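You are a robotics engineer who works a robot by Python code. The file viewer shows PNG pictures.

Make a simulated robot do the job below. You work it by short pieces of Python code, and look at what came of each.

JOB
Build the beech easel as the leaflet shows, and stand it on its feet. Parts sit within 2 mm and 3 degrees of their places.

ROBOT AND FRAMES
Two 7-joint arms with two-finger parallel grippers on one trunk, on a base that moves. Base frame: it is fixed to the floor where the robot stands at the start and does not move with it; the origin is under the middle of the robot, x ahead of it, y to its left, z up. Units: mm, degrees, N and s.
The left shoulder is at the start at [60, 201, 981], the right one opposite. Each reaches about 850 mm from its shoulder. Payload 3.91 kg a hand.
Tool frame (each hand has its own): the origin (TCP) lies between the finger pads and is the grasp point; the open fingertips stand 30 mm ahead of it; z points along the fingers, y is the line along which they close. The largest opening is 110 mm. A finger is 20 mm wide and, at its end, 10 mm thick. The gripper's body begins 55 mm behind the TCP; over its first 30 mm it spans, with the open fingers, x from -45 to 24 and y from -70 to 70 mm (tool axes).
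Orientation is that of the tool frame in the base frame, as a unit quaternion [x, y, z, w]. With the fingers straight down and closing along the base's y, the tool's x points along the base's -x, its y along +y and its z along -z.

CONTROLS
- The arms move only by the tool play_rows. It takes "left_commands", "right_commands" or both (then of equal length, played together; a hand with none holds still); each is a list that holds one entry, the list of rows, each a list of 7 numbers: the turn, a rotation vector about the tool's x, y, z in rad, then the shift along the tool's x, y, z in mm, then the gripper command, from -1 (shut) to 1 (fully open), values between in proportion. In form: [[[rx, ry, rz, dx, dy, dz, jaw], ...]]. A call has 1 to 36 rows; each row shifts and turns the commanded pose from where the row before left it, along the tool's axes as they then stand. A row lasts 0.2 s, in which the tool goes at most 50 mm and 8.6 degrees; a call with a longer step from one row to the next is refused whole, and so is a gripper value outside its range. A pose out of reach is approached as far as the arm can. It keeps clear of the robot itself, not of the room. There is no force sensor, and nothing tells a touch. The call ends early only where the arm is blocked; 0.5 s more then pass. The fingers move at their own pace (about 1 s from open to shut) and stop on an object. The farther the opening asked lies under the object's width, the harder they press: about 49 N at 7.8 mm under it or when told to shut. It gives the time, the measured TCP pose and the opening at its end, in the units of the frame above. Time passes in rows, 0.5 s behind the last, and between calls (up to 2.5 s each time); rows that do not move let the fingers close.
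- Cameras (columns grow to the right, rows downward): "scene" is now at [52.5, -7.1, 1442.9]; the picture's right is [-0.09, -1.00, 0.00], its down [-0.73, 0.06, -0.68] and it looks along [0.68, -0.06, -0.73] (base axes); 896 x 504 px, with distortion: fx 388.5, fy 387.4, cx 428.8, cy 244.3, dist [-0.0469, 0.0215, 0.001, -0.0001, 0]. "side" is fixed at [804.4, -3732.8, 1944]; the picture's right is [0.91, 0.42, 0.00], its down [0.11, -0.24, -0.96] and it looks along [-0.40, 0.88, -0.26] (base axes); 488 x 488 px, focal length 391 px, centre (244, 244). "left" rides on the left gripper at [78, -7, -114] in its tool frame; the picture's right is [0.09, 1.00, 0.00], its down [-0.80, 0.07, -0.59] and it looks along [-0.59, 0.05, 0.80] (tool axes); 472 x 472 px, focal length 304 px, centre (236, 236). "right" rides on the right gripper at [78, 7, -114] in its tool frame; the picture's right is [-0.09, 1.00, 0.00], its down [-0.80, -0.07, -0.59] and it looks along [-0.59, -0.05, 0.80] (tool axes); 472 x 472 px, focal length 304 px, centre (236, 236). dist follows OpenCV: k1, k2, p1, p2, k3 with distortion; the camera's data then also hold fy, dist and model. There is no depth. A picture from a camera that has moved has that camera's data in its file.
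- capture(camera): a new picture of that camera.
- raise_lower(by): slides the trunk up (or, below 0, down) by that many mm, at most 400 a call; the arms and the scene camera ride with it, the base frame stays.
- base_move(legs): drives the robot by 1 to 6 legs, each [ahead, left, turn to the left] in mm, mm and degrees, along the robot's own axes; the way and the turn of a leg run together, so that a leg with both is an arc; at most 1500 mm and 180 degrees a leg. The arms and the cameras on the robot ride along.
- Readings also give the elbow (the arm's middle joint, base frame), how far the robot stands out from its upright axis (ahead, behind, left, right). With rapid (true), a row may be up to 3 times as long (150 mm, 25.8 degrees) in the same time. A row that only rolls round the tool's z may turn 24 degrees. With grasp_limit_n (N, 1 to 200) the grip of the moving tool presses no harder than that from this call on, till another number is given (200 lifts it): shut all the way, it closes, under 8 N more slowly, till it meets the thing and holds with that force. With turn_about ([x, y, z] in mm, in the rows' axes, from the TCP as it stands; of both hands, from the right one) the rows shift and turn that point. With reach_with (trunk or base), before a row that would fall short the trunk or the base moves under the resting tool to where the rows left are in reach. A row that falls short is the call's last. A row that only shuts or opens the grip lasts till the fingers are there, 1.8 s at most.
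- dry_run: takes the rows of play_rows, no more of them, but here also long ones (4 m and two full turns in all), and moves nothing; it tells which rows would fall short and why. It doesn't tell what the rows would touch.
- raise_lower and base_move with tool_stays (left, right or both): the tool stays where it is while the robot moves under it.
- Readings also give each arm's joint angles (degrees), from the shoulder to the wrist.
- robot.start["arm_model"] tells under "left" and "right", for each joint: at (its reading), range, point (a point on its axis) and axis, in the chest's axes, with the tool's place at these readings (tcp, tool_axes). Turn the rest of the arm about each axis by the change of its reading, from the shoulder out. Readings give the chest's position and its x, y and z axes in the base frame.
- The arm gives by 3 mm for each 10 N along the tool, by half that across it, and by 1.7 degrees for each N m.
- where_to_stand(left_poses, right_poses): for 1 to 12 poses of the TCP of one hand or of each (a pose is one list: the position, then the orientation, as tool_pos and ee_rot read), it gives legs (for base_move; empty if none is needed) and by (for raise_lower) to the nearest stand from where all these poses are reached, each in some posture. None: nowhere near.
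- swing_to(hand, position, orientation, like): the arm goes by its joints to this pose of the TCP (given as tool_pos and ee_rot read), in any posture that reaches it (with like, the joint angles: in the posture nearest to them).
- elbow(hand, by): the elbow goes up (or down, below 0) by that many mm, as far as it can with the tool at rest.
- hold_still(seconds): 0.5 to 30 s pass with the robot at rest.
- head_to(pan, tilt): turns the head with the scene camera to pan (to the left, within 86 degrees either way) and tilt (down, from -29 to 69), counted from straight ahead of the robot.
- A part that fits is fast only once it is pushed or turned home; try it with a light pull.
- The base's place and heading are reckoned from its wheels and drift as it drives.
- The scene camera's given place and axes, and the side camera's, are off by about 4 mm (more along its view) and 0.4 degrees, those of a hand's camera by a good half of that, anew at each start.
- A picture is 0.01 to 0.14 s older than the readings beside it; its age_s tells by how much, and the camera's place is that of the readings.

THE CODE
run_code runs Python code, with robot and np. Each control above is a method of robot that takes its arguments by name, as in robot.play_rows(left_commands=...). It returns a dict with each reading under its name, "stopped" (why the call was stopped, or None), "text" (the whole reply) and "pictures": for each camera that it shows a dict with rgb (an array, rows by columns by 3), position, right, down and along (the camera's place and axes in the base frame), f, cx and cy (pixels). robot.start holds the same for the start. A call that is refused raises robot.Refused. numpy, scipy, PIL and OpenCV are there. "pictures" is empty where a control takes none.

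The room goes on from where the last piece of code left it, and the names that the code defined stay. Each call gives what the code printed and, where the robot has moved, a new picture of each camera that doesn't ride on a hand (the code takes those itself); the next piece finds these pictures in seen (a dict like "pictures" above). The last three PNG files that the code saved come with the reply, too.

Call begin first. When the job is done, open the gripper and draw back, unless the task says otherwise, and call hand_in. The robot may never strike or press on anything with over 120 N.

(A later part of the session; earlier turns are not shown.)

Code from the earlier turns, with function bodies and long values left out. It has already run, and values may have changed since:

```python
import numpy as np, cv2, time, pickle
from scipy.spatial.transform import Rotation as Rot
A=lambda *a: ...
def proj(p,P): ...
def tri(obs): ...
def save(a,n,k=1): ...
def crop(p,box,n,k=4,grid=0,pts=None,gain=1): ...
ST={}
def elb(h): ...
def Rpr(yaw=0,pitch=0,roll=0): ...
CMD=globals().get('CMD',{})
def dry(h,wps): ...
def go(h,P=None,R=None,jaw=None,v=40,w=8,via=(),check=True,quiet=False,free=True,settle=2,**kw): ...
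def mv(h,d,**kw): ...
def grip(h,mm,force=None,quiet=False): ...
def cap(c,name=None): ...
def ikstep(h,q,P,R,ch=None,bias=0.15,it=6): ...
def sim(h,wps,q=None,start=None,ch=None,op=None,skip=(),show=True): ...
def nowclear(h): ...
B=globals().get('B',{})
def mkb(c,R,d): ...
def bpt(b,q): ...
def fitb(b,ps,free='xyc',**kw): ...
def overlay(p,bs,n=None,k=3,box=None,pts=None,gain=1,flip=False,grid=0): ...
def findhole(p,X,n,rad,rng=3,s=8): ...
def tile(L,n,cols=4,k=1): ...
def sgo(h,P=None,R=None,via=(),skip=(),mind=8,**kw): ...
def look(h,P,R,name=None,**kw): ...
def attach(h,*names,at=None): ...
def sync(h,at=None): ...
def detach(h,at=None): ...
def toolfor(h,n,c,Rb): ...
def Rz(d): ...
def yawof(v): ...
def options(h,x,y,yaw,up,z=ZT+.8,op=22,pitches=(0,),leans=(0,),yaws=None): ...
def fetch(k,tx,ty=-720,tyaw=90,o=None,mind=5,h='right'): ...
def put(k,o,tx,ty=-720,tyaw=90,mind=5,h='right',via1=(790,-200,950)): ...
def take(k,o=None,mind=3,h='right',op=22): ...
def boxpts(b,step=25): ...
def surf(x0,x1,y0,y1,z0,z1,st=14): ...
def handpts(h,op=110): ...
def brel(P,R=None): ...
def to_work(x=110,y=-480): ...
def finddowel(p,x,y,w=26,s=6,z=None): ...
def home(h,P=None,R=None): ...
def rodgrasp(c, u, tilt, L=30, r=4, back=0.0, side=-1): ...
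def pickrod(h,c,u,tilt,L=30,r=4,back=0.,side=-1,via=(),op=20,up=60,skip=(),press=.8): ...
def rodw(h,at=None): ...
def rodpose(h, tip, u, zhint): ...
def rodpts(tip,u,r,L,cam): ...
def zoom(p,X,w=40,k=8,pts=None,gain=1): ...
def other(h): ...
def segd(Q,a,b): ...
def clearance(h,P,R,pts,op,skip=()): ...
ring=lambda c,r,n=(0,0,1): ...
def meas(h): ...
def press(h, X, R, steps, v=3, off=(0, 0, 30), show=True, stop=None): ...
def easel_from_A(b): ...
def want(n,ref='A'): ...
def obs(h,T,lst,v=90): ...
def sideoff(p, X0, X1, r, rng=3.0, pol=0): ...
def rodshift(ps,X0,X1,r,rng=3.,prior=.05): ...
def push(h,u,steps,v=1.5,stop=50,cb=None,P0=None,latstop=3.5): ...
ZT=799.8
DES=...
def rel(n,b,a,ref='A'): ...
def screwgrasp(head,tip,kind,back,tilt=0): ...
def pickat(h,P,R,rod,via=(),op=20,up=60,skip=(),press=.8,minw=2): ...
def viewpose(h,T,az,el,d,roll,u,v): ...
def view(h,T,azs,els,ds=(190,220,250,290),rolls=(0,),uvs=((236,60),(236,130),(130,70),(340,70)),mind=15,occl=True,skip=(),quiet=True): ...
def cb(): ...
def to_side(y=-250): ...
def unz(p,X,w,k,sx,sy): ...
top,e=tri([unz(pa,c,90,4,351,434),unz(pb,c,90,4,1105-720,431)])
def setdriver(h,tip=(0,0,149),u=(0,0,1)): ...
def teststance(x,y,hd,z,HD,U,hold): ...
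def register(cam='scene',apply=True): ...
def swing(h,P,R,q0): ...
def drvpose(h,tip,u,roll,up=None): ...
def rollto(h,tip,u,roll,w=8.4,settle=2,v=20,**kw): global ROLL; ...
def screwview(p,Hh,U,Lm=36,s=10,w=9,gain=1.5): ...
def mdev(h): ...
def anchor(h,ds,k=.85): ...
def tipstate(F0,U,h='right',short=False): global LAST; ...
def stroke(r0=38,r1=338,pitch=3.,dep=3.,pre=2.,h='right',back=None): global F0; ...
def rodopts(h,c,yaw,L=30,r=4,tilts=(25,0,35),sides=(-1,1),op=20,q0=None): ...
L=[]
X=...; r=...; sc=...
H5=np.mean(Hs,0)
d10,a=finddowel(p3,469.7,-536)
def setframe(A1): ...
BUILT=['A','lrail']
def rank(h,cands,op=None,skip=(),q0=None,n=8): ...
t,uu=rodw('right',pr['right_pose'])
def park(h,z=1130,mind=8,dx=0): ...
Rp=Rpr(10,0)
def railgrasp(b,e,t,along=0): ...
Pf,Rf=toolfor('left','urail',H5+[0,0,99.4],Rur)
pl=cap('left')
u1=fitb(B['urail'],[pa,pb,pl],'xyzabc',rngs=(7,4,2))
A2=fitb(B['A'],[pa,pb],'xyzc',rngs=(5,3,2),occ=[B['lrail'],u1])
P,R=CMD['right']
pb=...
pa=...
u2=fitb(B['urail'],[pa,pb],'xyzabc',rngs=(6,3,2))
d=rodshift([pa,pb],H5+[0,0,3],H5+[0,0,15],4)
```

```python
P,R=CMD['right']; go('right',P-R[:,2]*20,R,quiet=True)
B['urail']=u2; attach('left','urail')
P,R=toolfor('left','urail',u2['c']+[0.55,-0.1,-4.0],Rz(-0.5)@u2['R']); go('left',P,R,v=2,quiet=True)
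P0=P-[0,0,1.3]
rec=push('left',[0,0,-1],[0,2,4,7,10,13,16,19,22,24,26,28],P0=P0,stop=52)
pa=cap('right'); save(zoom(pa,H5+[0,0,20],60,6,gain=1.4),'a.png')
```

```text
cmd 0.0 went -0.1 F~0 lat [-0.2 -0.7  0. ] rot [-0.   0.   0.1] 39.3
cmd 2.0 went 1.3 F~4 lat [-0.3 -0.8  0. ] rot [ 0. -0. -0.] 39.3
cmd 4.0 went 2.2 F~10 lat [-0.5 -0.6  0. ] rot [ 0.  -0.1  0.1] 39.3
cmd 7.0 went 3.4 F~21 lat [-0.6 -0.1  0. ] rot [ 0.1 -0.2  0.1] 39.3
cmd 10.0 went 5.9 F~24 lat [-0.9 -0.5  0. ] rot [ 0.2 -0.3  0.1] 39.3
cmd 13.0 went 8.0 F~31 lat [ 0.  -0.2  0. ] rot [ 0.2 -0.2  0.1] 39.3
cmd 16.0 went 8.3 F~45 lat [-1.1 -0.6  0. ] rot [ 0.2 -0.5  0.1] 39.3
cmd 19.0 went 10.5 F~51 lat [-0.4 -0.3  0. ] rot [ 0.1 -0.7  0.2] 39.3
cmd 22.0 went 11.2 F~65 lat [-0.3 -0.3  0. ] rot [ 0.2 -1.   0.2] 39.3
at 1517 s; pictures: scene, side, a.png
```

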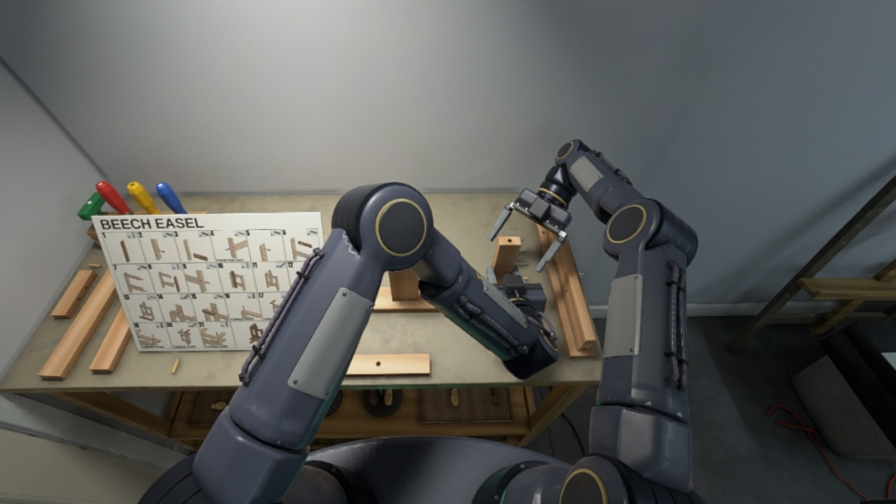

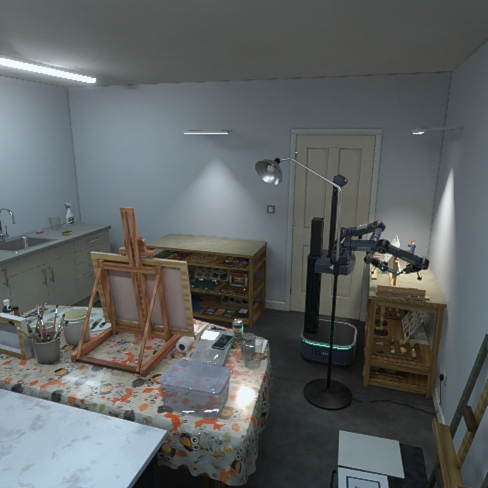

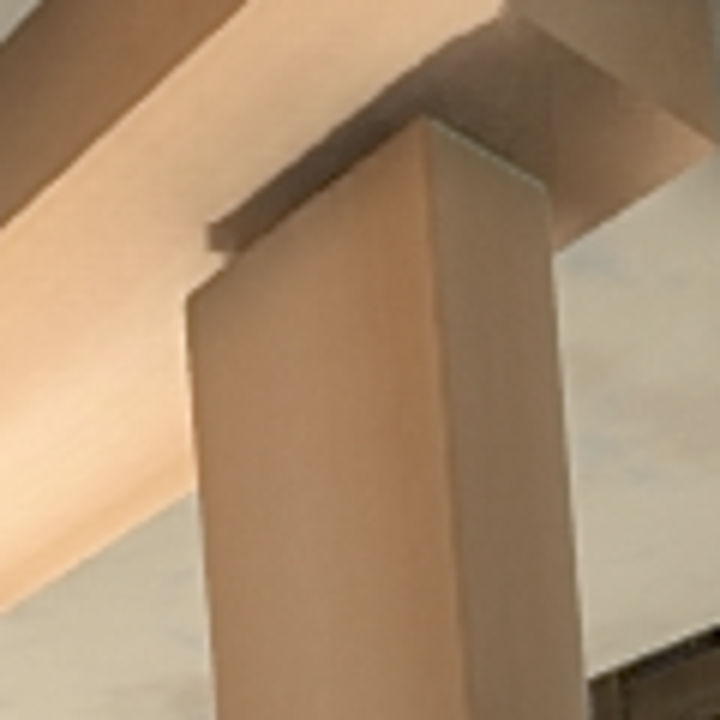

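```python
go('left',P0-[0,0,11.3],CMD['left'][1],v=3,free=False); grip('left',62); detach('left')
P,R=CMD['left']; go('left',P-R[:,2]*45,R,v=15,quiet=True)
P,R=CMD['right']; sgo('right',P+[10,-60,20],R,quiet=True)
top=bpt(B['urail'],[99.4,0,0]); print(top); Rp=Rpr(-20,0)
P,R=CMD['left']
sgo('left',top+[0,0,30+20],Rp,via=[(P+[0,0,130],R),(top+[-20,0,90],Rp)],jaw=0)
rec=press('left',top,Rp,[-4,0,4,8,12,15,18,20,22,24,26],stop=60)
pa=cap('right'); go('left',top+[0,0,70],Rp,v=10); pa=cap('right')
save(zoom(pa,H5+[0,0,20],50,8,gain=1.4),'a.png')
```

```text
left at [ 577.6 -644.4  939.1] err [0.5 0.1 0.8] rot [ 0.1 -0.3 -0. ] open 39.3 elb [ 444. -433. 1254.] 
left opening 62.4 dev [ 0.3 -0.   0.8] [ 0.1  0.2 -0.2]
Traceback (most recent call last):
  File "code142", line 3, in <module>
    P,R=CMD['right']; sgo('right',P+[10,-60,20],R,quiet=True)
                      ~~~^^^^^^^^^^^^^^^^^^^^^^^^^^^^^^^^^^^^
RuntimeError: too near {'ohand': (-19, 'upper')}
at 1520 s; pictures: scene, side
```

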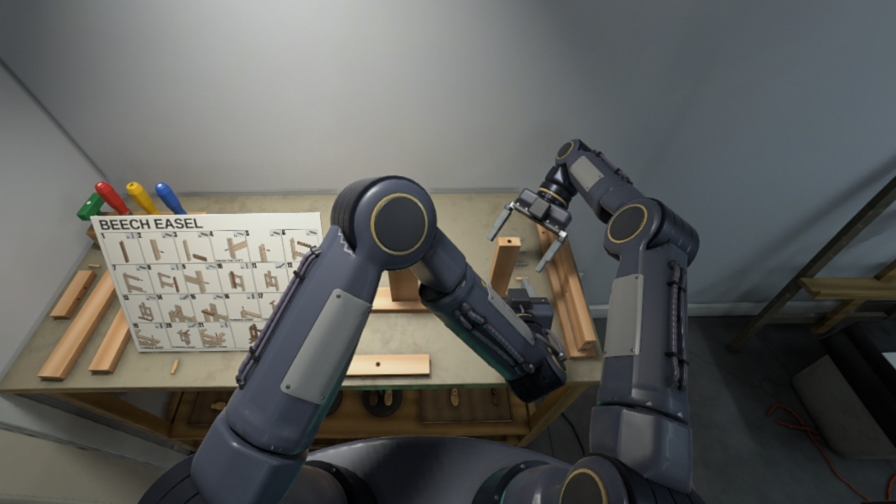

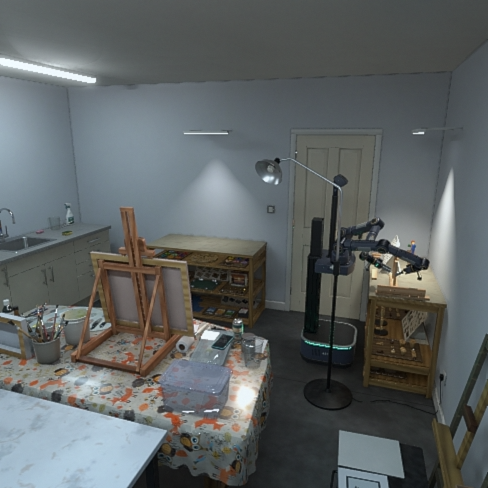

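```python
print(nowclear('left'),nowclear('right'),elb('right'),ST['right_joint angles'])
top=bpt(B['urail'],[99.4,0,0]); print(top); Rp=Rpr(-30,0)
P,R=CMD['left']
via=[(P+[0,30,60],Rpr(-10,55)),(P+[10,40,150],Rpr(-25,35)),(top+[-10,0,90],Rp)]
sim('left',via+[(top+[0,0,50],Rp)])
```

```text
{'urail': (26, 'hand'), 'ohand': (39, 'hand'), 'oarm': (20, 'hand')} {'B': (54, 'hand'), 'urail': (44, 'hand'), 'ohand': (-8, 'upper'), 'oarm': (36, 'upper')} [ 478. -792. 1176.] [14.5, 76.4, 11.8, 32.7, 2.2, 111.6, -137.3]
[ 601.045 -643.648 1025.229]
left ikerr 0.0 q [-34.  64.  18.  53. -31.  81.  25.] elb [ 423. -392. 1328.] {'urail': (22, 'hand'), 'ohand': (60, 'hand'), 'oarm': (19, 'hand')}
at 1520 s; pictures: none, as the robot has not moved
```

```python
sgo('left',top+[0,0,50],Rp,via=via,v=25); grip('left',0)
rec=press('left',top,Rp,[-4,0,4,8,12,15,18,20,22,24,26],stop=60)
go('left',top+[0,0,70],Rp,v=10); pa=cap('right')
save(zoom(pa,H5+[0,0,20],50,8,gain=1.4),'a.png')
```

```text
left at [ 600.6 -643.7 1075.8] err [-0.4 -0.1  0.6] rot [ 0.2  0.2 -0.1] open 62.4 elb [ 463. -361. 1285.] 
left opening 0.0 dev [-0.7 -0.4  0.8] [ 0.3  0.1 -0.1]
cmd -4.0 went -3.8 F~-1 lat [ 0.6 -0.8]
cmd 0.0 went -0.2 F~1 lat [ 0.  -0.7]
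cmd 4.0 went -0.5 F~15 lat [-0.2 -1. ]
cmd 8.0 went -0.5 F~28 lat [-0.3 -1.1]
cmd 12.0 went 0.2 F~39 lat [-0.4 -0.6]
cmd 15.0 went 1.8 F~44 lat [-0.3  0.4]
cmd 18.0 went 2.9 F~50 lat [ 0.1 -0.7]
cmd 20.0 went 4.2 F~53 lat [-0.3 -1.4]
cmd 22.0 went 4.9 F~57 lat [-0.5 -0.1]
cmd 24.0 went 5.6 F~61 lat [-0.4 -0.7]
left at [ 601.1 -643.4 1093.4] err [ 0.   0.3 -1.8] rot [ 0.1  0.1 -0.1] open 0.0 elb [ 459. -365. 1288.]
at 1537 s; pictures: scene, side, a.png
```

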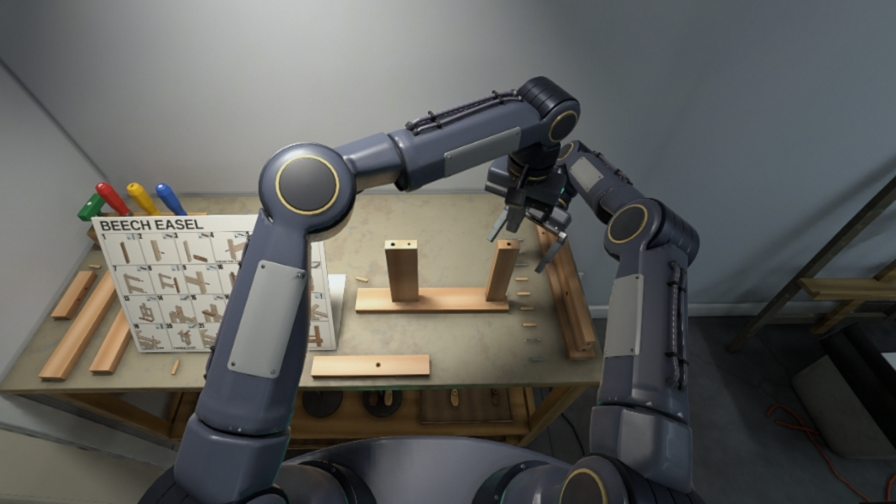

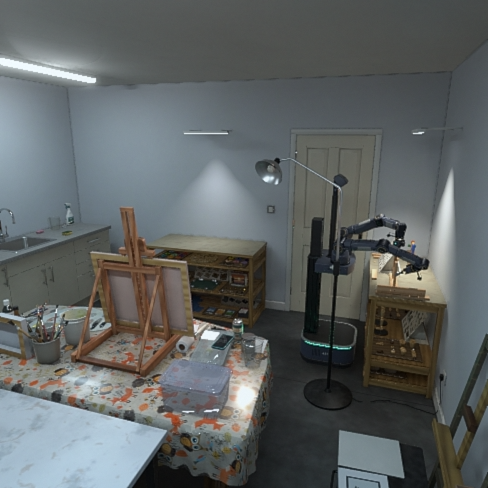

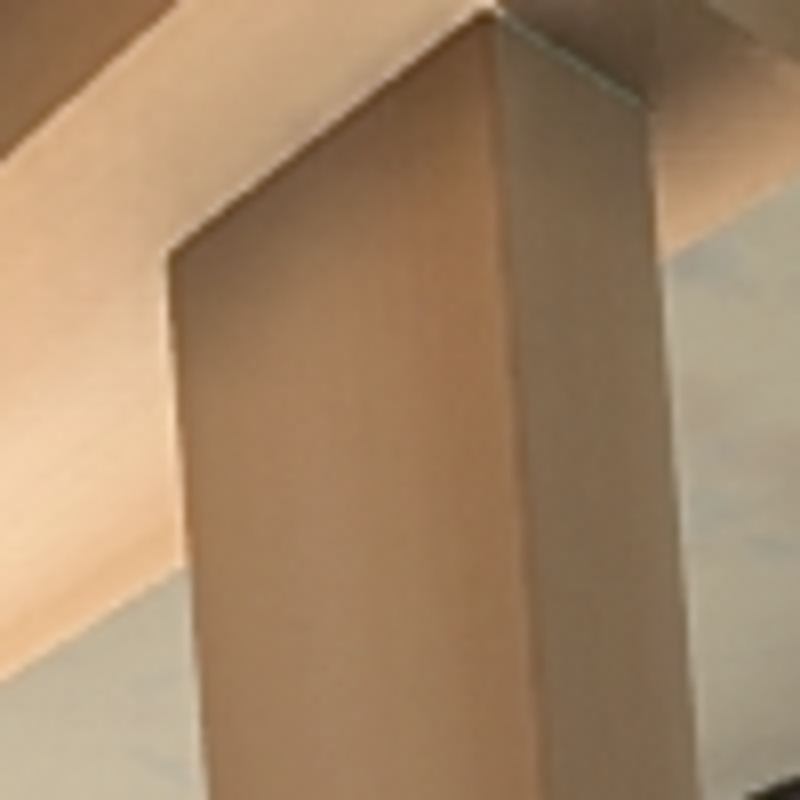

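```python
rec=press('left',top,Rp,[2,7,9,20,24,26,27,28,29],stop=75)
go('left',top+[0,0,60],Rp,v=10); pa2=cap('right')
t2=bpt(B['lrail'],[-99.35,0,0]); t2[2]=top[2]
sgo('left',t2+[0,0,50],Rp,quiet=True)
rec=press('left',t2,Rp,[2,7,9,11],stop=20)
go('left',t2+[0,0,90],Rp,v=15)
tile([zoom(pa,H5+[0,0,8],40,8,gain=1.4),zoom(pa2,H5+[0,0,8],40,8,gain=1.4)],'a.png',2)
```

```text
cmd 2.0 went 4.0 F~-7 lat [-0.  -1.4]
cmd 7.0 went 6.7 F~1 lat [-0.2 -0.7]
cmd 9.0 went 6.7 F~8 lat [-0.2 -0.7]
cmd 20.0 went 6.3 F~46 lat [-0.3 -0.8]
cmd 24.0 went 6.4 F~59 lat [-0.3 -0.9]
cmd 26.0 went 6.3 F~66 lat [-0.5 -0.7]
cmd 27.0 went 6.3 F~69 lat [-0.5 -0.7]
cmd 28.0 went 6.4 F~72 lat [-0.6 -0.8]
cmd 29.0 went 6.4 F~75 lat [-0.4 -0.9]
left at [ 600.7 -644.2 1084.4] err [-0.3 -0.6 -0.8] rot [ 0.1  0.1 -0.1] open 0.0 elb [ 459. -361. 1287.] 
cmd 2.0 went 3.1 F~-4 lat [ 0.1 -1. ]
cmd 7.0 went 5.5 F~5 lat [-0.4 -0.3]
cmd 9.0 went 5.5 F~12 lat [-0.7 -0. ]
cmd 11.0 went 5.5 F~18 lat [-0.6 -0.1]
left at [ 603.2 -443.9 1114.8] err [-0.4  0.6 -0.4] rot [ 0.   0.  -0.2] open 0.0 elb [ 425. -188. 1337.]
at 1557 s; pictures: scene, side, a.png
```

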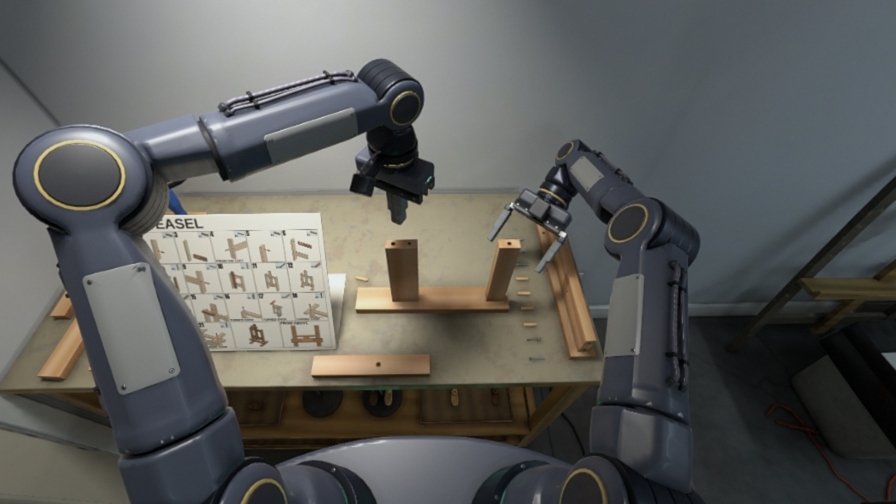

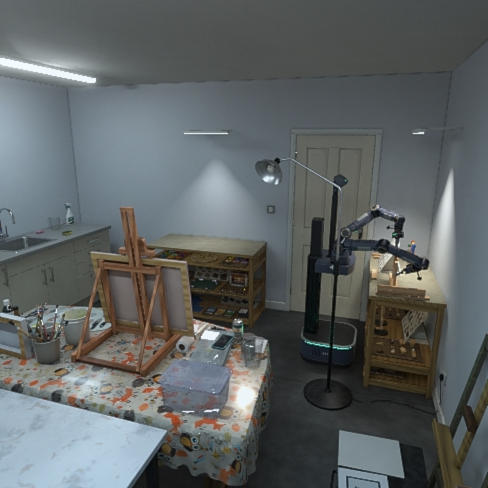

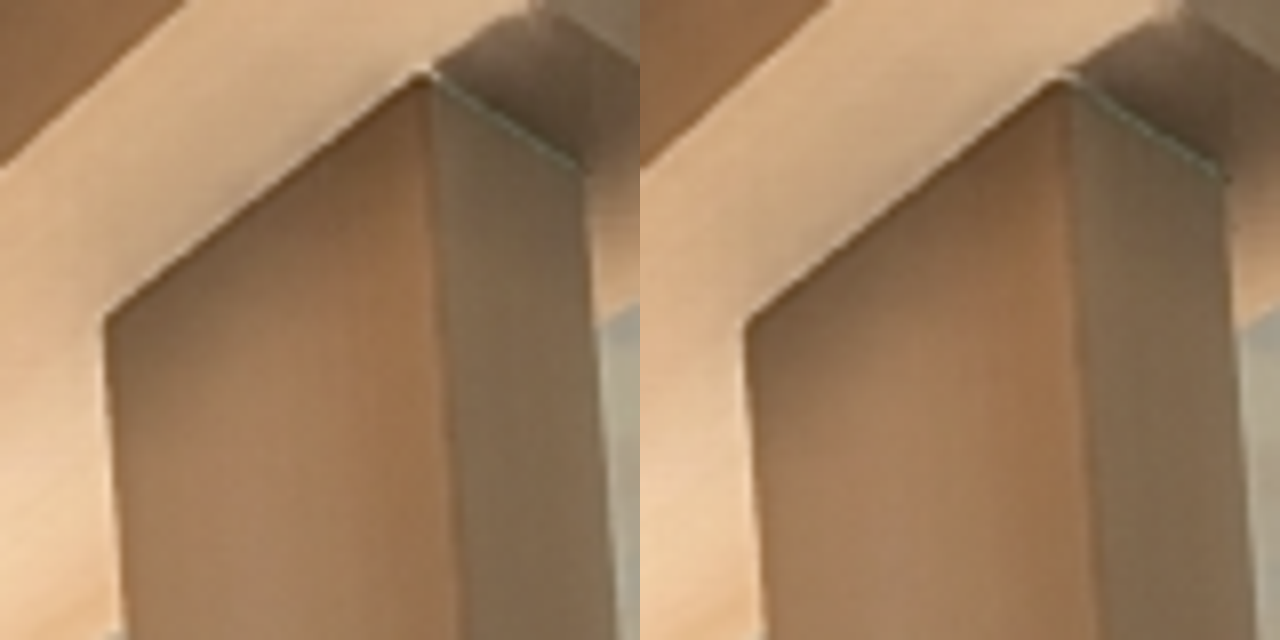

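```python
DES['urail']=mkb([99.35,0,309.5],DES['lrail']['R'],[198.7,39.5,19.4]); DES['lrail']['d']=A(198.7,59.7,19.4); BUILT.append('urail'); setframe(B['A']); print(B['urail'])
P,R=CMD['right']; sgo('right',P+[0,-110,150],Rpr(70,10),via=[(P+[10,-50,20],R)],quiet=True); home('right',*brel([330,-260,1200],Rpr(0,10)))
grip('left',100)
pa=look('left',[640,-440,1110],Rpr(0,0)); pb=look('left',[603,-480,1110],Rpr(-90,0)); pc=look('left',[603,-660,1110],Rpr(-70,0))
ZR=1019.2; L=[]; HL=[];HU=[]
for p in(pa,pb):
    X,r,sc,a=findhole(p,A(603.8,-429.5,ZR),[0,0,1],3.8); print('L',X,r,sc); L.append(a); HL.append(X)
    X,r,sc,a=findhole(p,A(603.4,-459.5,ZR),[0,0,1],2.6); print('Ls',X,r,sc); L.append(a)
print(tri([(p,*proj(p,X)[0]) for p,X in zip((pa,pb),HL)]))
X,r,sc,a=findhole(pc,A(601,-643.7,ZR),[0,0,1],3.8); print('U',X,r,sc); L.append(a)
uu=fitb(B['urail'],[pb,pc],'xyc',rngs=(5,3,2)); ll=fitb(B['lrail'],[pa,pb],'xyc',rngs=(5,3,2)); print(yawof(uu['R'][:,1]),yawof(ll['R'][:,1]),yawof(B['A']['R'][:,0]))
tile([overlay(p,[uu,ll,B['A']],k=2) for p in(pa,pb,pc)],'a.png',2); tile(L,'b.png',5,2)
```

```text
{'c': array([ 601.22 , -644.307,  919.15 ]), 'R': array([[ 0.   , -0.012, -1.   ],
       [ 0.   , -1.   ,  0.012],
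       [-1.   ,  0.   ,  0.   ]]), 'd': array([198.7,  39.5,  19.4])}
Traceback (most recent call last):
  File "code146", line 2, in <module>
    P,R=CMD['right']; sgo('right',P+[0,-110,150],Rpr(70,10),via=[(P+[10,-50,20],R)],quiet=True); home('right',*brel([330,-260,1200],Rpr(0,10)))
                      ~~~^^^^^^^^^^^^^^^^^^^^^^^^^^^^^^^^^^^^^^^^^^^^^^^^^^^^^^^^^^^^^^^^^^^^^^
RuntimeError: right hand would fall short: row 1 (row 1: joint 6 at its end (1 is at the shoulder); short by 27.0 mm and 1.0 degrees; another posture of the arm reaches the last pose; with reach_with the robot looks for a place from which the rows are in reach)
at 1557 s; pictures: scene, side
```

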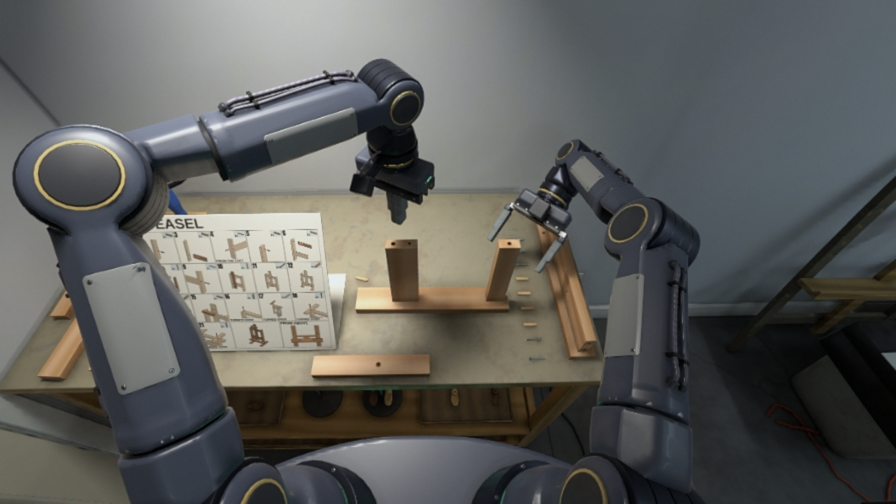

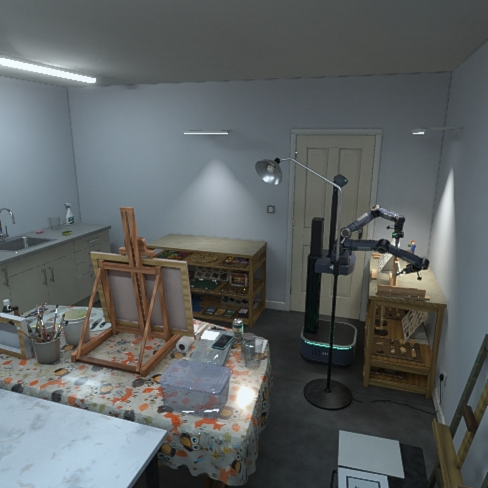

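```python
src='''
RNG=np.random.default_rng(1)
def slerp(R0,R1,t): return Rot.from_rotvec(Rot.from_matrix(R1@R0.T).as_rotvec()*t).as_matrix()@R0
def plan(h,P,R,mind=12,skip=(),tries=60,pre=(),post=(),op=None,run=True,**kw):
    P=A(P); P0,R0=(CMD[h] if not pre else pre[-1]); P0=A(P0); P1,R1=((P,R) if not post else post[0]); P1=A(P1)
    op=max(ST[h+'_opening'],kw.get('jaw') or 0) if op is None else op
    now=nowclear(h); q,e,pts=ikstep(h,A(ST[h+'_joint angles']),P,R,it=30); end=clearance(h,P,R,pts,op,skip); why=[]
    def lim(k): return min(mind,now.get(k,(99,))[0]-2,end[k][0]-2 if end.get(k,(0,'x'))[1] in('hand','held') else 99)
    for i in range(tries):
        if i==0: via=[]
        elif i==1: z=max(P0[2],P1[2])+60; via=[(A(P0[0],P0[1],z),R0),(A(P1[0],P1[1],z),R1)]
        else:
            s=min(1,.3+i/25); via=[]
            for t in ((RNG.uniform(.3,.7),) if i%2 else (RNG.uniform(0,.3),RNG.uniform(.7,1))):
                Pv=P0+(P1-P0)*t+RNG.normal(0,60*s,3); Pv[2]=max(Pv[2],P0[2]+(P1[2]-P0[2])*t)+RNG.uniform(0,180*s)
                via.append((Pv,Rot.from_rotvec(RNG.normal(0,.3*s,3)).as_matrix()@slerp(R0,R1,np.clip(t+RNG.normal(0,.2),0,1))))
        wps=list(pre)+via+list(post)+[(P,R)]
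        q,e,near=sim(h,wps,skip=skip,show=False,op=op); bad={k:v for k,v in near.items() if v[0]<lim(k)}
        if bad or e>3: why.append((round(e),bad)); continue
        d=dry(h,wps)['text']
        if 'every row is in reach' not in d: why.append(d[:90]); continue
        print('plan',h,'try',i,{k:v for k,v in near.items() if v[0]<30})
        if not run: return wps
        kw.setdefault('quiet',True); return go(h,P,R,via=wps[:-1],check=False,**kw)
    raise RuntimeError('no plan %s'%why[:5])
def park(h,z=1150):
    Pd,Rd=brel([330,230 if h=='left' else -230,1200],Rpr(0,10)); P,R=CMD[h]
    if P[2]<z:
        for k in range(12):
            Pv=A(P[0]+(Pd[0]-P[0])*.4,P[1]+(Pd[1]-P[1])*.4,z)+RNG.normal(0,10*k,3)*[1,1,0]
            try: plan(h,Pv,slerp(R,Rd,RNG.uniform(.2,.7)),tries=8); break
            except RuntimeError as e: err=e
        else: raise err
    home(h,Pd,Rd)
'''
open('lib16.py','w').write(src); exec(src)
park('right')
grip('left',100)
pa=look('left',[640,-440,1110],Rpr(0,0)); pb=look('left',[603,-480,1110],Rpr(-90,0)); pc=look('left',[603,-660,1110],Rpr(-70,0))
ZR=1019.2; L=[]; HL=[];HU=[]
for p in(pa,pb):
    X,r,sc,a=findhole(p,A(603.8,-429.5,ZR),[0,0,1],3.8); print('L',X,r,sc); L.append(a); HL.append(X)
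    X,r,sc,a=findhole(p,A(603.4,-459.5,ZR),[0,0,1],2.6); print('Ls',X,r,sc); L.append(a)
print(tri([(p,*proj(p,X)[0]) for p,X in zip((pa,pb),HL)]))
X,r,sc,a=findhole(pc,A(601,-643.7,ZR),[0,0,1],3.8); print('U',X,r,sc); L.append(a)
uu=fitb(B['urail'],[pb,pc],'xyc',rngs=(5,3,2)); ll=fitb(B['lrail'],[pa,pb],'xyc',rngs=(5,3,2)); print(yawof(uu['R'][:,1]),yawof(ll['R'][:,1]),yawof(B['A']['R'][:,0]))
tile([overlay(p,[uu,ll,B['A']],k=2) for p in(pa,pb,pc)],'a.png',2); tile(L,'b.png',5,2)
```

```text
plan right try 0 {}
right home None [-11.9, -10.6, 3.1, 112.9, -22.3, 73.9, 18.8]
left opening 99.9 dev [-1.2 -0.5 -1.9] [ 0.1 -0.3 -0.2]
L [ 603.675 -430.125 1019.2  ] 3.6 0.4265679964760052
Ls [ 603.9   -459.875 1019.2  ] 2.2 0.3851156951811088
L [ 603.05  -430.125 1019.2  ] 4.0 0.33166925082581566
Ls [ 603.4  -459.75 1019.2 ] 2.4000000000000004 0.35020478613356376
(array([ 603.193, -430.088, 1020.64 ]), [0.42, 0.44])
U [ 599.625 -646.575 1019.2  ] 3.8000000000000003 0.3663058753897865
fit xyc [-1.52 -2.44  0.03] n 217 inl 0.94 c [ 599.7 -646.7  919.2] d [198.7  39.5  19.4] ax [ 0.  0. -1.]
fit xyc [ 0.36 -1.16  2.95] n 252 inl 0.83 c [ 604.  -445.7  919.2] d [198.7  59.7  19.4] ax [ 0.  0. -1.]
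-90.6520127656871 -87.73751491699535 -90.68523212554032
at 1570 s; pictures: scene, side, a.png, b.png
```

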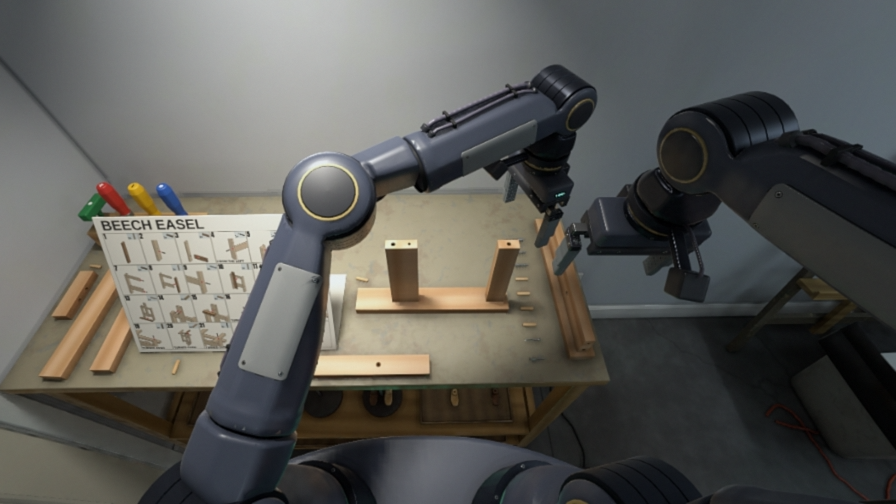

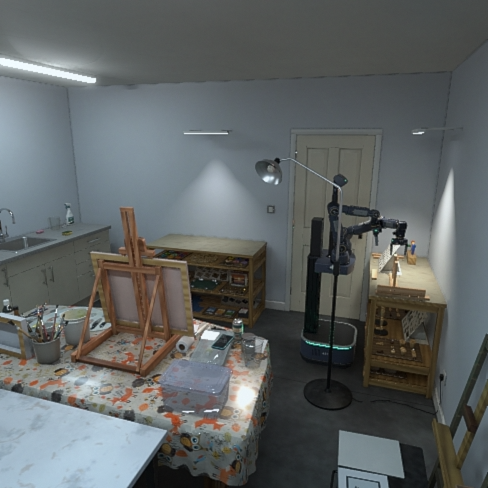

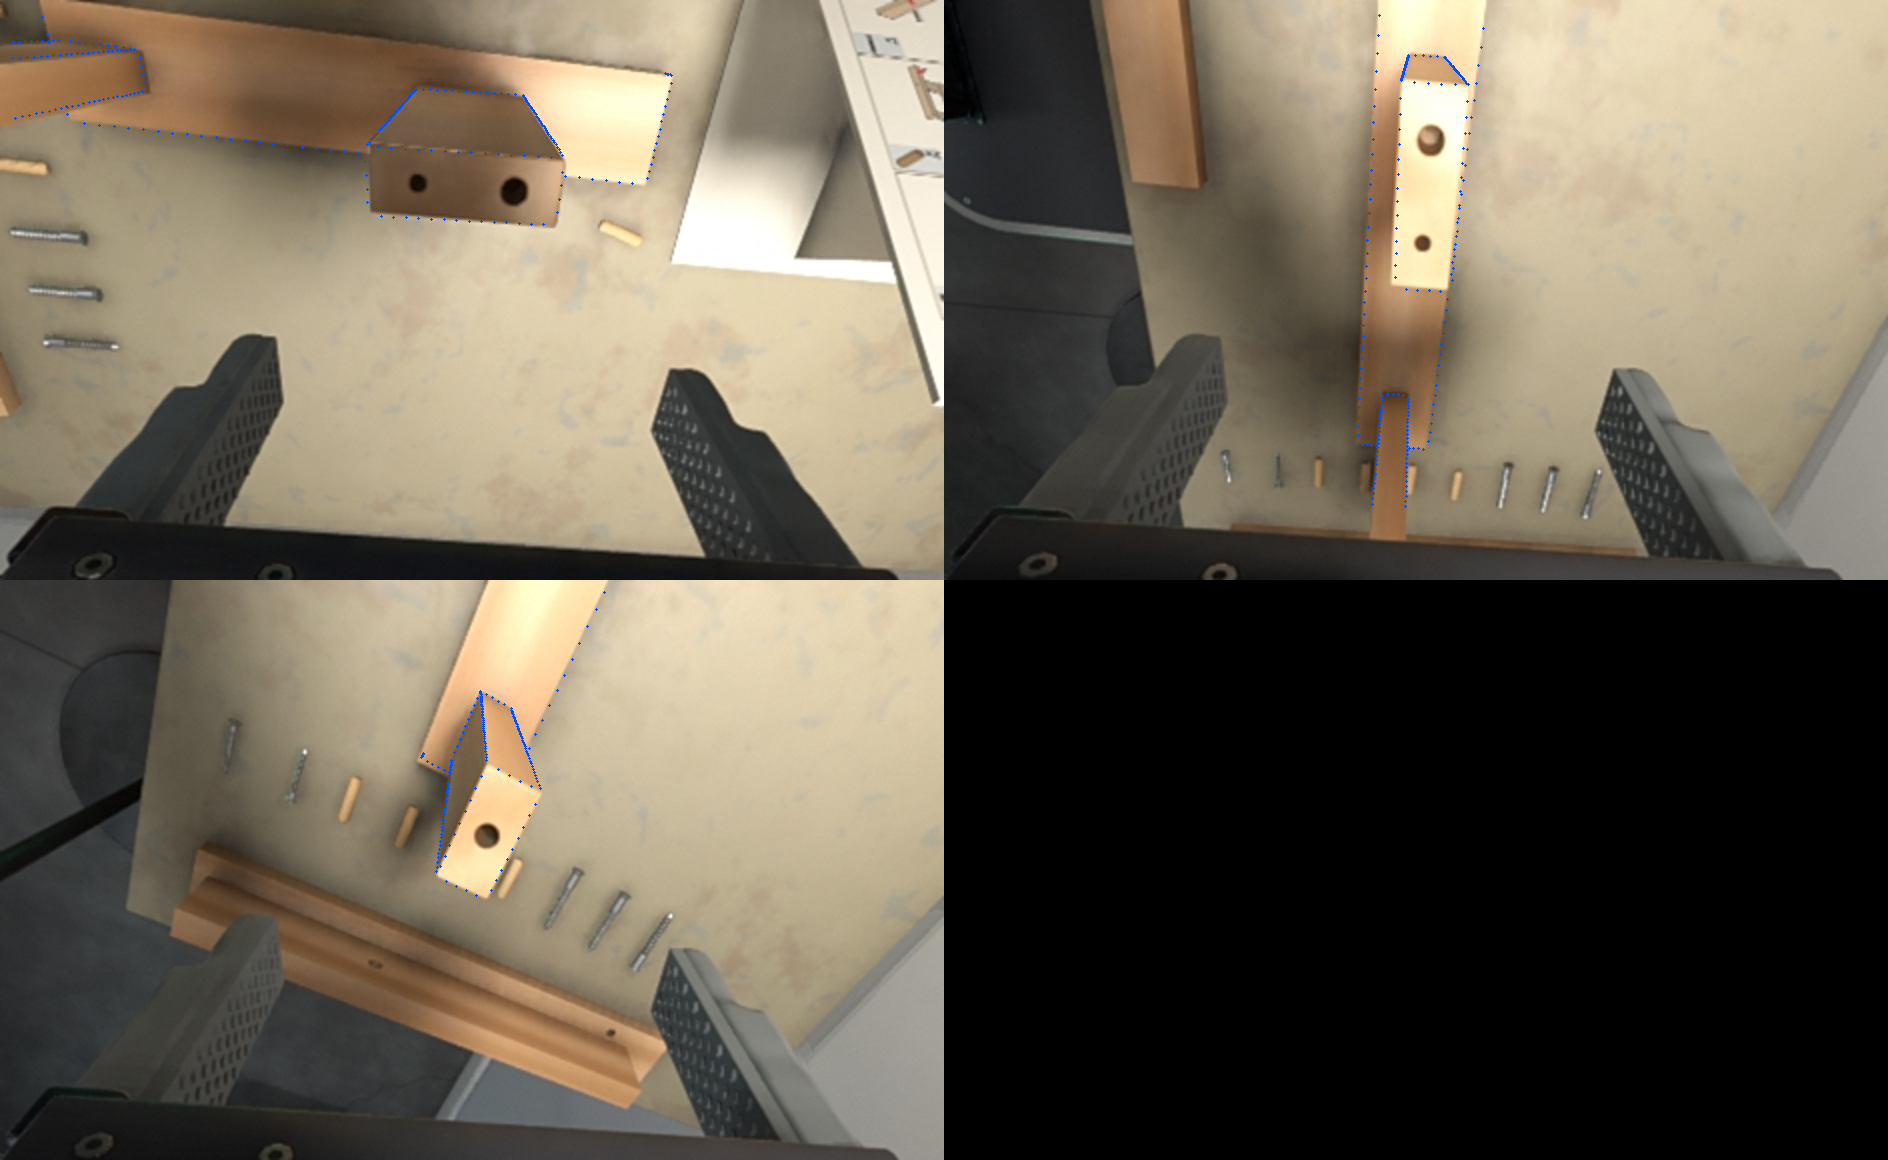

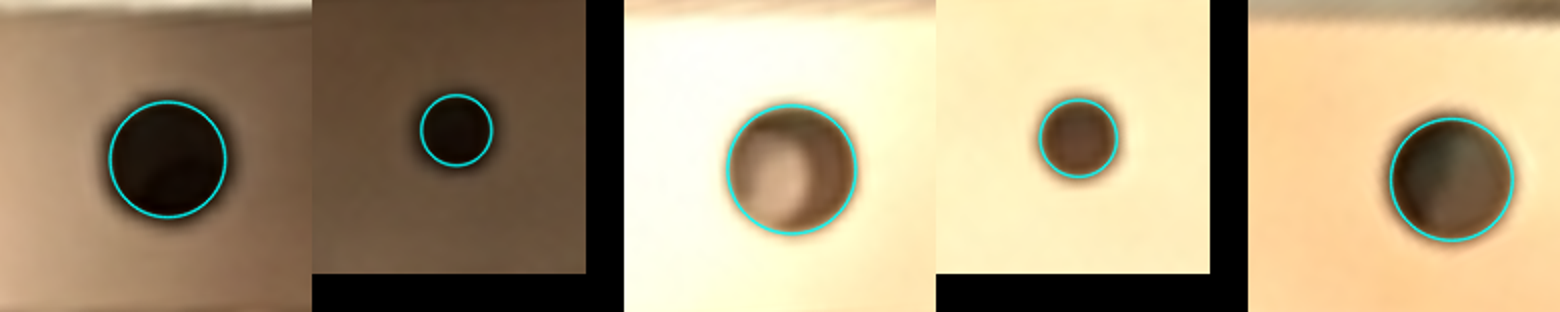

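```python
HL=A(603.4,-430.1,ZR); HU=A(600.5,-644.8,ZR)
d8,a=finddowel(pa,667,-340); print(d8); L=[a]
for o in rodopts('left',d8,d8[2],tilts=(25,)): print(o)
for x in(540,580,620,660):
    d,a=finddowel(pc,x,-720,w=20); print(d); L.append(a)
    for o in rodopts('right',d,90,tilts=(25,))[:4]: print('   ',o)
tile(L,'a.png',5)
```

```text
(np.float64(665.33), np.float64(-340.67), np.float64(75.0))
(-25, 'lrail', 'fore', np.float64(0.0), np.float64(75.0), 25, -1, [-16.0, 72.0, -6.0, 77.0, -53.0, 51.0, 132.0])
(-25, 'lrail', 'fore', np.float64(0.0), np.float64(75.0), 25, 1, [-13.0, 72.0, -0.0, 77.0, -59.0, 54.0, -46.0])
(-46, 'leaflet', 'fore', np.float64(0.0), np.float64(255.0), 25, 1, [9.0, 67.0, -2.0, 69.0, 7.0, 50.0, 63.0])
(-48, 'leaflet', 'fore', np.float64(0.0), np.float64(255.0), 25, -1, [13.0, 67.0, 5.0, 69.0, -2.0, 50.0, -111.0])
(np.float64(539.83), np.float64(-719.5), np.float64(90.0))
    (19, 'B', 'hand', np.float64(0.0), 90, 25, -1, [29.0, 52.0, 7.0, 100.0, -3.0, 31.0, -113.0])
    (0, 'B', 'hand', np.float64(0.0), 90, 25, 1, [22.0, 51.0, -3.0, 100.0, 12.0, 32.0, 55.0])
    (-17, 'ohand', 'fore', np.float64(0.0), 270, 25, -1, [-13.0, 61.0, -10.0, 104.0, -64.0, 41.0, 155.0])
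    (-20, 'ohand', 'fore', np.float64(0.0), 270, 25, 1, [-6.0, 61.0, -2.0, 104.0, -71.0, 47.0, -22.0])
(np.float64(579.83), np.float64(-720.5), np.float64(87.0))
    (18, 'B', 'hand', np.float64(0.0), 90, 25, -1, [26.0, 55.0, 7.0, 91.0, -2.0, 37.0, -112.0])
    (-1, 'B', 'hand', np.float64(0.0), 90, 25, 1, [20.0, 55.0, -3.0, 91.0, 11.0, 37.0, 59.0])
    (-39, 'ohand', 'fore', np.float64(0.0), 270, 25, 1, [-5.0, 63.0, -1.0, 95.0, -66.0, 49.0, -30.0])
    (-40, 'ohand', 'fore', np.float64(0.0), 270, 25, -1, [-10.0, 63.0, -7.0, 95.0, -60.0, 45.0, 147.0])
(np.float64(623.83), np.float64(-703.83), np.float64(0.0))
    (25, 'B', 'hand', np.float64(0.0), 90, 25, -1, [22.0, 59.0, 6.0, 82.0, -1.0, 41.0, -109.0])
    (9, 'urail', 'hand', np.float64(0.0), 90, 25, 1, [16.0, 59.0, -2.0, 82.0, 10.0, 42.0, 63.0])
    (-41, 'ohand', 'fore', np.float64(0.0), 270, 25, -1, [-10.0, 67.0, -7.0, 84.0, -54.0, 50.0, 140.0])
    (-48, 'ohand', 'fore', np.float64(0.0), 270, 25, 1, [-7.0, 67.0, -1.0, 84.0, -60.0, 53.0, -37.0])
(np.float64(657.83), np.float64(-722.67), np.float64(99.0))
    (16, 'B', 'hand', np.float64(0.0), 90, 25, -1, [22.0, 63.0, 5.0, 71.0, -0.0, 48.0, -110.0])
    (-3, 'B', 'hand', np.float64(0.0), 90, 25, 1, [17.0, 63.0, -3.0, 71.0, 9.0, 48.0, 64.0])
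    (-58, 'ohand', 'fore', np.float64(0.0), 270, 25, -1, [-8.0, 69.0, -7.0, 76.0, -52.0, 53.0, 133.0])
    (-59, 'ohand', 'fore', np.float64(0.0), 270, 25, 1, [-4.0, 69.0, -1.0, 76.0, -58.0, 56.0, -45.0])
at 1570 s; pictures: a.png
```

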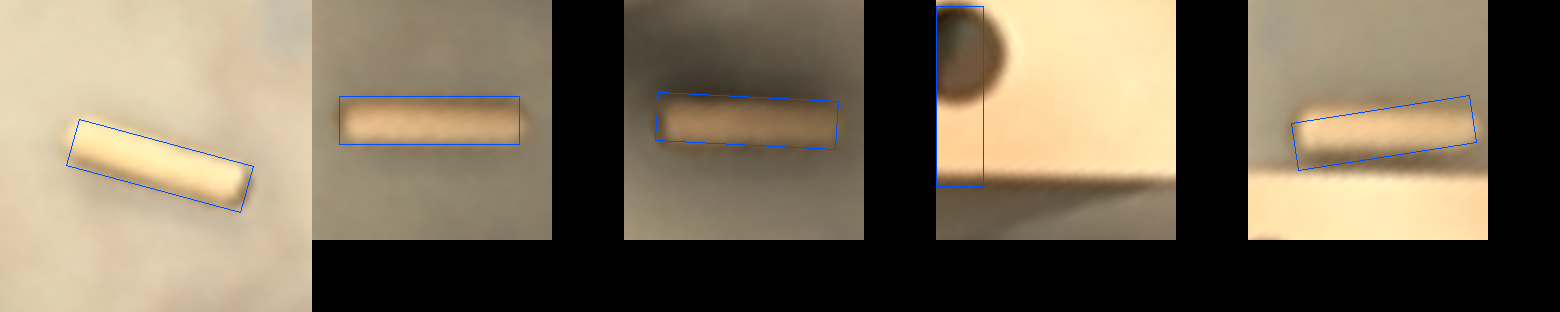

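```python
plan('left',[520,-400,1200],Rpr(-30,5)); park('left')
plan('right',[560,-725,900],Rpr(90,10),jaw=40); p=cap('right')
d5,a=finddowel(p,540,-720,w=20); d6,b_=finddowel(p,580,-720,w=20); print(d5,d6); tile([a,b_],'a.png',2)
u=Rz(d5[2])@A(1,0,0)
pickrod('right',A(d5[0],d5[1],ZT+4),u,25,up=50); print(ST['right_joint angles'])
for X in(HU,HL):
    rank('right',[(y,*rodpose('right',X-[0,0,10],[0,0,-1],Rz(y)@A(1,0,0))) for y in (0,20,40,60,80,100)],op=20,q0=ST['right_joint angles'])
```

```text
plan left try 0 {}
left home None [-7.2, -10.6, 7.6, 113.1, -21.2, 73.6, 18.5]
plan right try 0 {'urail': (26, 'hand')}
(np.float64(540.0), np.float64(-717.5), np.float64(90.0)) (np.float64(579.67), np.float64(-718.33), np.float64(90.0))
pick dev [-0.3 -0.   1.7] width 6.1 6.1
[34.7, 45.1, 18.1, 102.7, -14.0, 36.9, -101.3]
right 0 0.0 {'urail': (3, 'hand'), 'lrail': (131, 'hand'), 'B': (177, 'hand')} [-57, 47, -55, 139, 1, -50, -161] [301, -568, 1419]
right 20 0.0 {'urail': (3, 'hand'), 'lrail': (152, 'hand'), 'B': (165, 'hand')} [-37, 37, -52, 137, -36, -57, -162] [327, -659, 1427]
right 40 0.0 {'urail': (3, 'hand'), 'lrail': (154, 'hand'), 'B': (160, 'hand')} [4, 26, -16, 127, -73, -46, -162] [309, -798, 1413]
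right 60 111.0 {'urail': (3, 'hand'), 'lamp': (47, 'upper'), 'B': (157, 'fore')} [71, 102, 109, 112, -82, 66, -172] [264, -951, 957]
right 80 159.6 {'urail': (3, 'hand'), 'table': (71, 'upper'), 'B': (79, 'upper')} [54, 115, 130, 96, -81, 98, -172] [338, -870, 914]
right 100 0.0 {'urail': (3, 'hand'), 'B': (163, 'hand'), 'lrail': (164, 'hand')} [16, 47, -4, 78, 39, 86, 48] [397, -828, 1326]
right 0 0.0 {'lrail': (3, 'hand'), 'oarm': (33, 'upper'), 'ohand': (70, 'hand')} [-98, 82, -65, 117, 12, -11, -124] [126, -383, 1288]
right 20 0.0 {'lrail': (3, 'hand'), 'ohand': (105, 'hand'), 'urail': (110, 'hand')} [-74, 57, -45, 125, 8, -39, -160] [245, -489, 1398]
right 40 0.0 {'lrail': (3, 'hand'), 'urail': (75, 'hand'), 'leaflet': (116, 'hand')} [-54, 48, -38, 125, -27, -48, -160] [313, -570, 1414]
right 60 0.0 {'lrail': (3, 'hand'), 'urail': (42, 'hand'), 'leaflet': (121, 'hand')} [-25, 41, -16, 117, -65, -42, -158] [365, -685, 1403]
right 80 105.8 {'lrail': (3, 'hand'), 'urail': (45, 'hand'), 'B': (82, 'upper')} [42, 101, 96, 103, -83, 55, -172] [406, -873, 997]
right 100 0.0 {'lrail': (3, 'hand'), 'urail': (44, 'hand'), 'leaflet': (124, 'hand')} [-7, 52, -1, 85, 53, 65, 53] [426, -729, 1338]
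at 1585 s; pictures: scene, side, a.png
```

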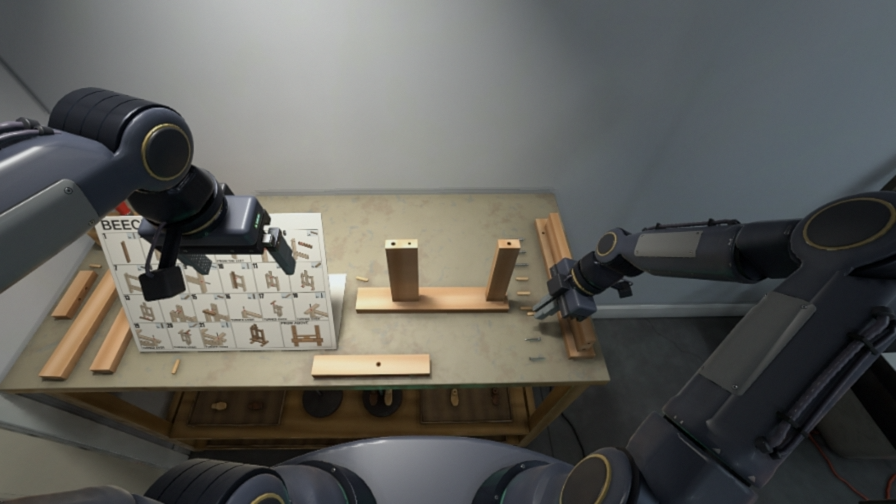

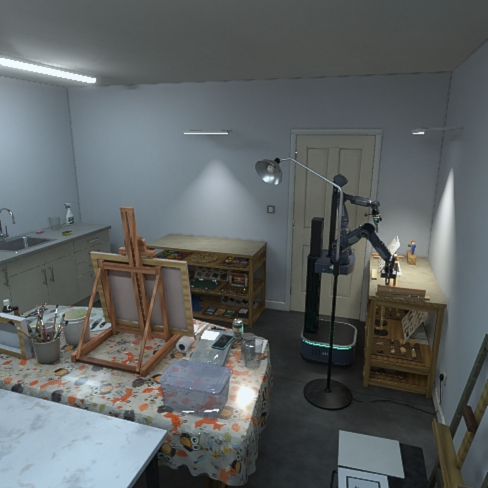

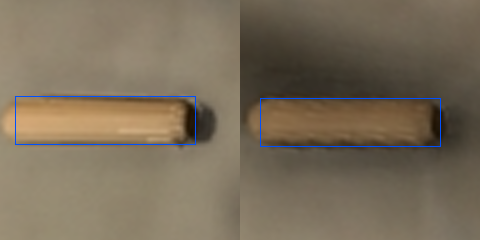

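```python
Pi,Ri=rodpose('right',HL,[0,0,-1],Rz(75)@A(1,0,0))
P,R=CMD['right']
pre=[(P+[-10,-30,200],R),(A(530,-650,1150),Rpr(80,40)@Rz(90))]
plan('right',Pi+[0,0,22]+Ri[:,1]*22,Ri,pre=pre,post=[(Pi+[0,0,90]+Ri[:,1]*22,Ri)]); print(ST['right_joint angles'])
pr=cap('right'); X1,r,sc,a=findhole(pr,HL,[0,0,1],3.8); print(X1,r,sc)
go('right',Pi+[0,0,22]-Ri[:,1]*22,Ri,quiet=True); pr2=cap('right'); X2,r,sc,a2=findhole(pr2,HL,[0,0,1],3.8); print(X2,r,sc)
print(tri([(p,*proj(p,X)[0]) for p,X in zip((pr,pr2),(X1,X2))]))
t,uu=rodw('right',pr['right_pose'])
tile([zoom(pr,t,70,4,pts=np.array([t,X1])),zoom(pr2,HL,70,4,pts=X2[None]),a,a2],'a.png',4)
```

```text
plan right try 0 {}
[7.3, 41.7, 20.3, 102.6, 61.2, 32.2, 54.9]
[ 603.525 -432.85  1019.2  ] 3.8000000000000003 0.02580867921933068
[ 604.525 -429.35  1019.2  ] 3.1999999999999997 0.060395260356807846
(array([ 603.8  , -431.704, 1020.342]), [2.43, 2.47])
at 1593 s; pictures: scene, side
```

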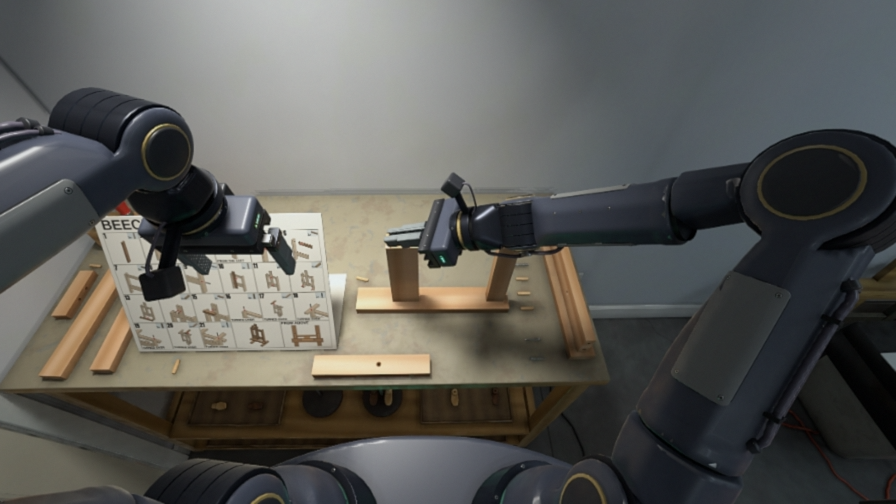

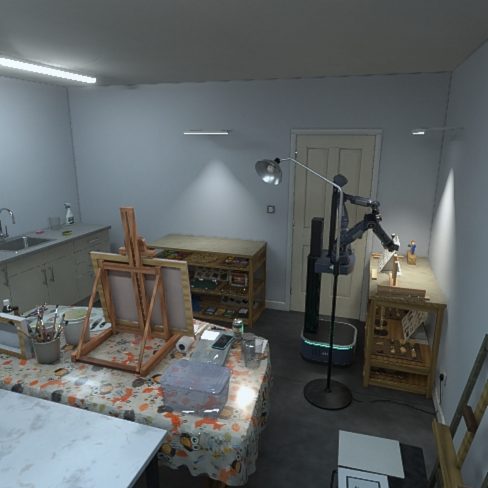

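```python
hz=Rz(75)@A(1,0,0)
go('right',Pi+[0,0,18]-hz*45,Ri,quiet=True); pr=cap('right'); X1,r,sc,a=findhole(pr,HL,[0,0,1],3.8); print(X1,r,sc)
t,uu=rodw('right',pr['right_pose'])
tile([crop(pr,(136,100,336,290),None,4,pts=proj(pr,np.array([t,X1]))),a],'b.png',2)
```

```text
[ 603.775 -429.725 1019.2  ] 3.4 0.37134587272289843
at 1594 s; pictures: scene, side, b.png
```

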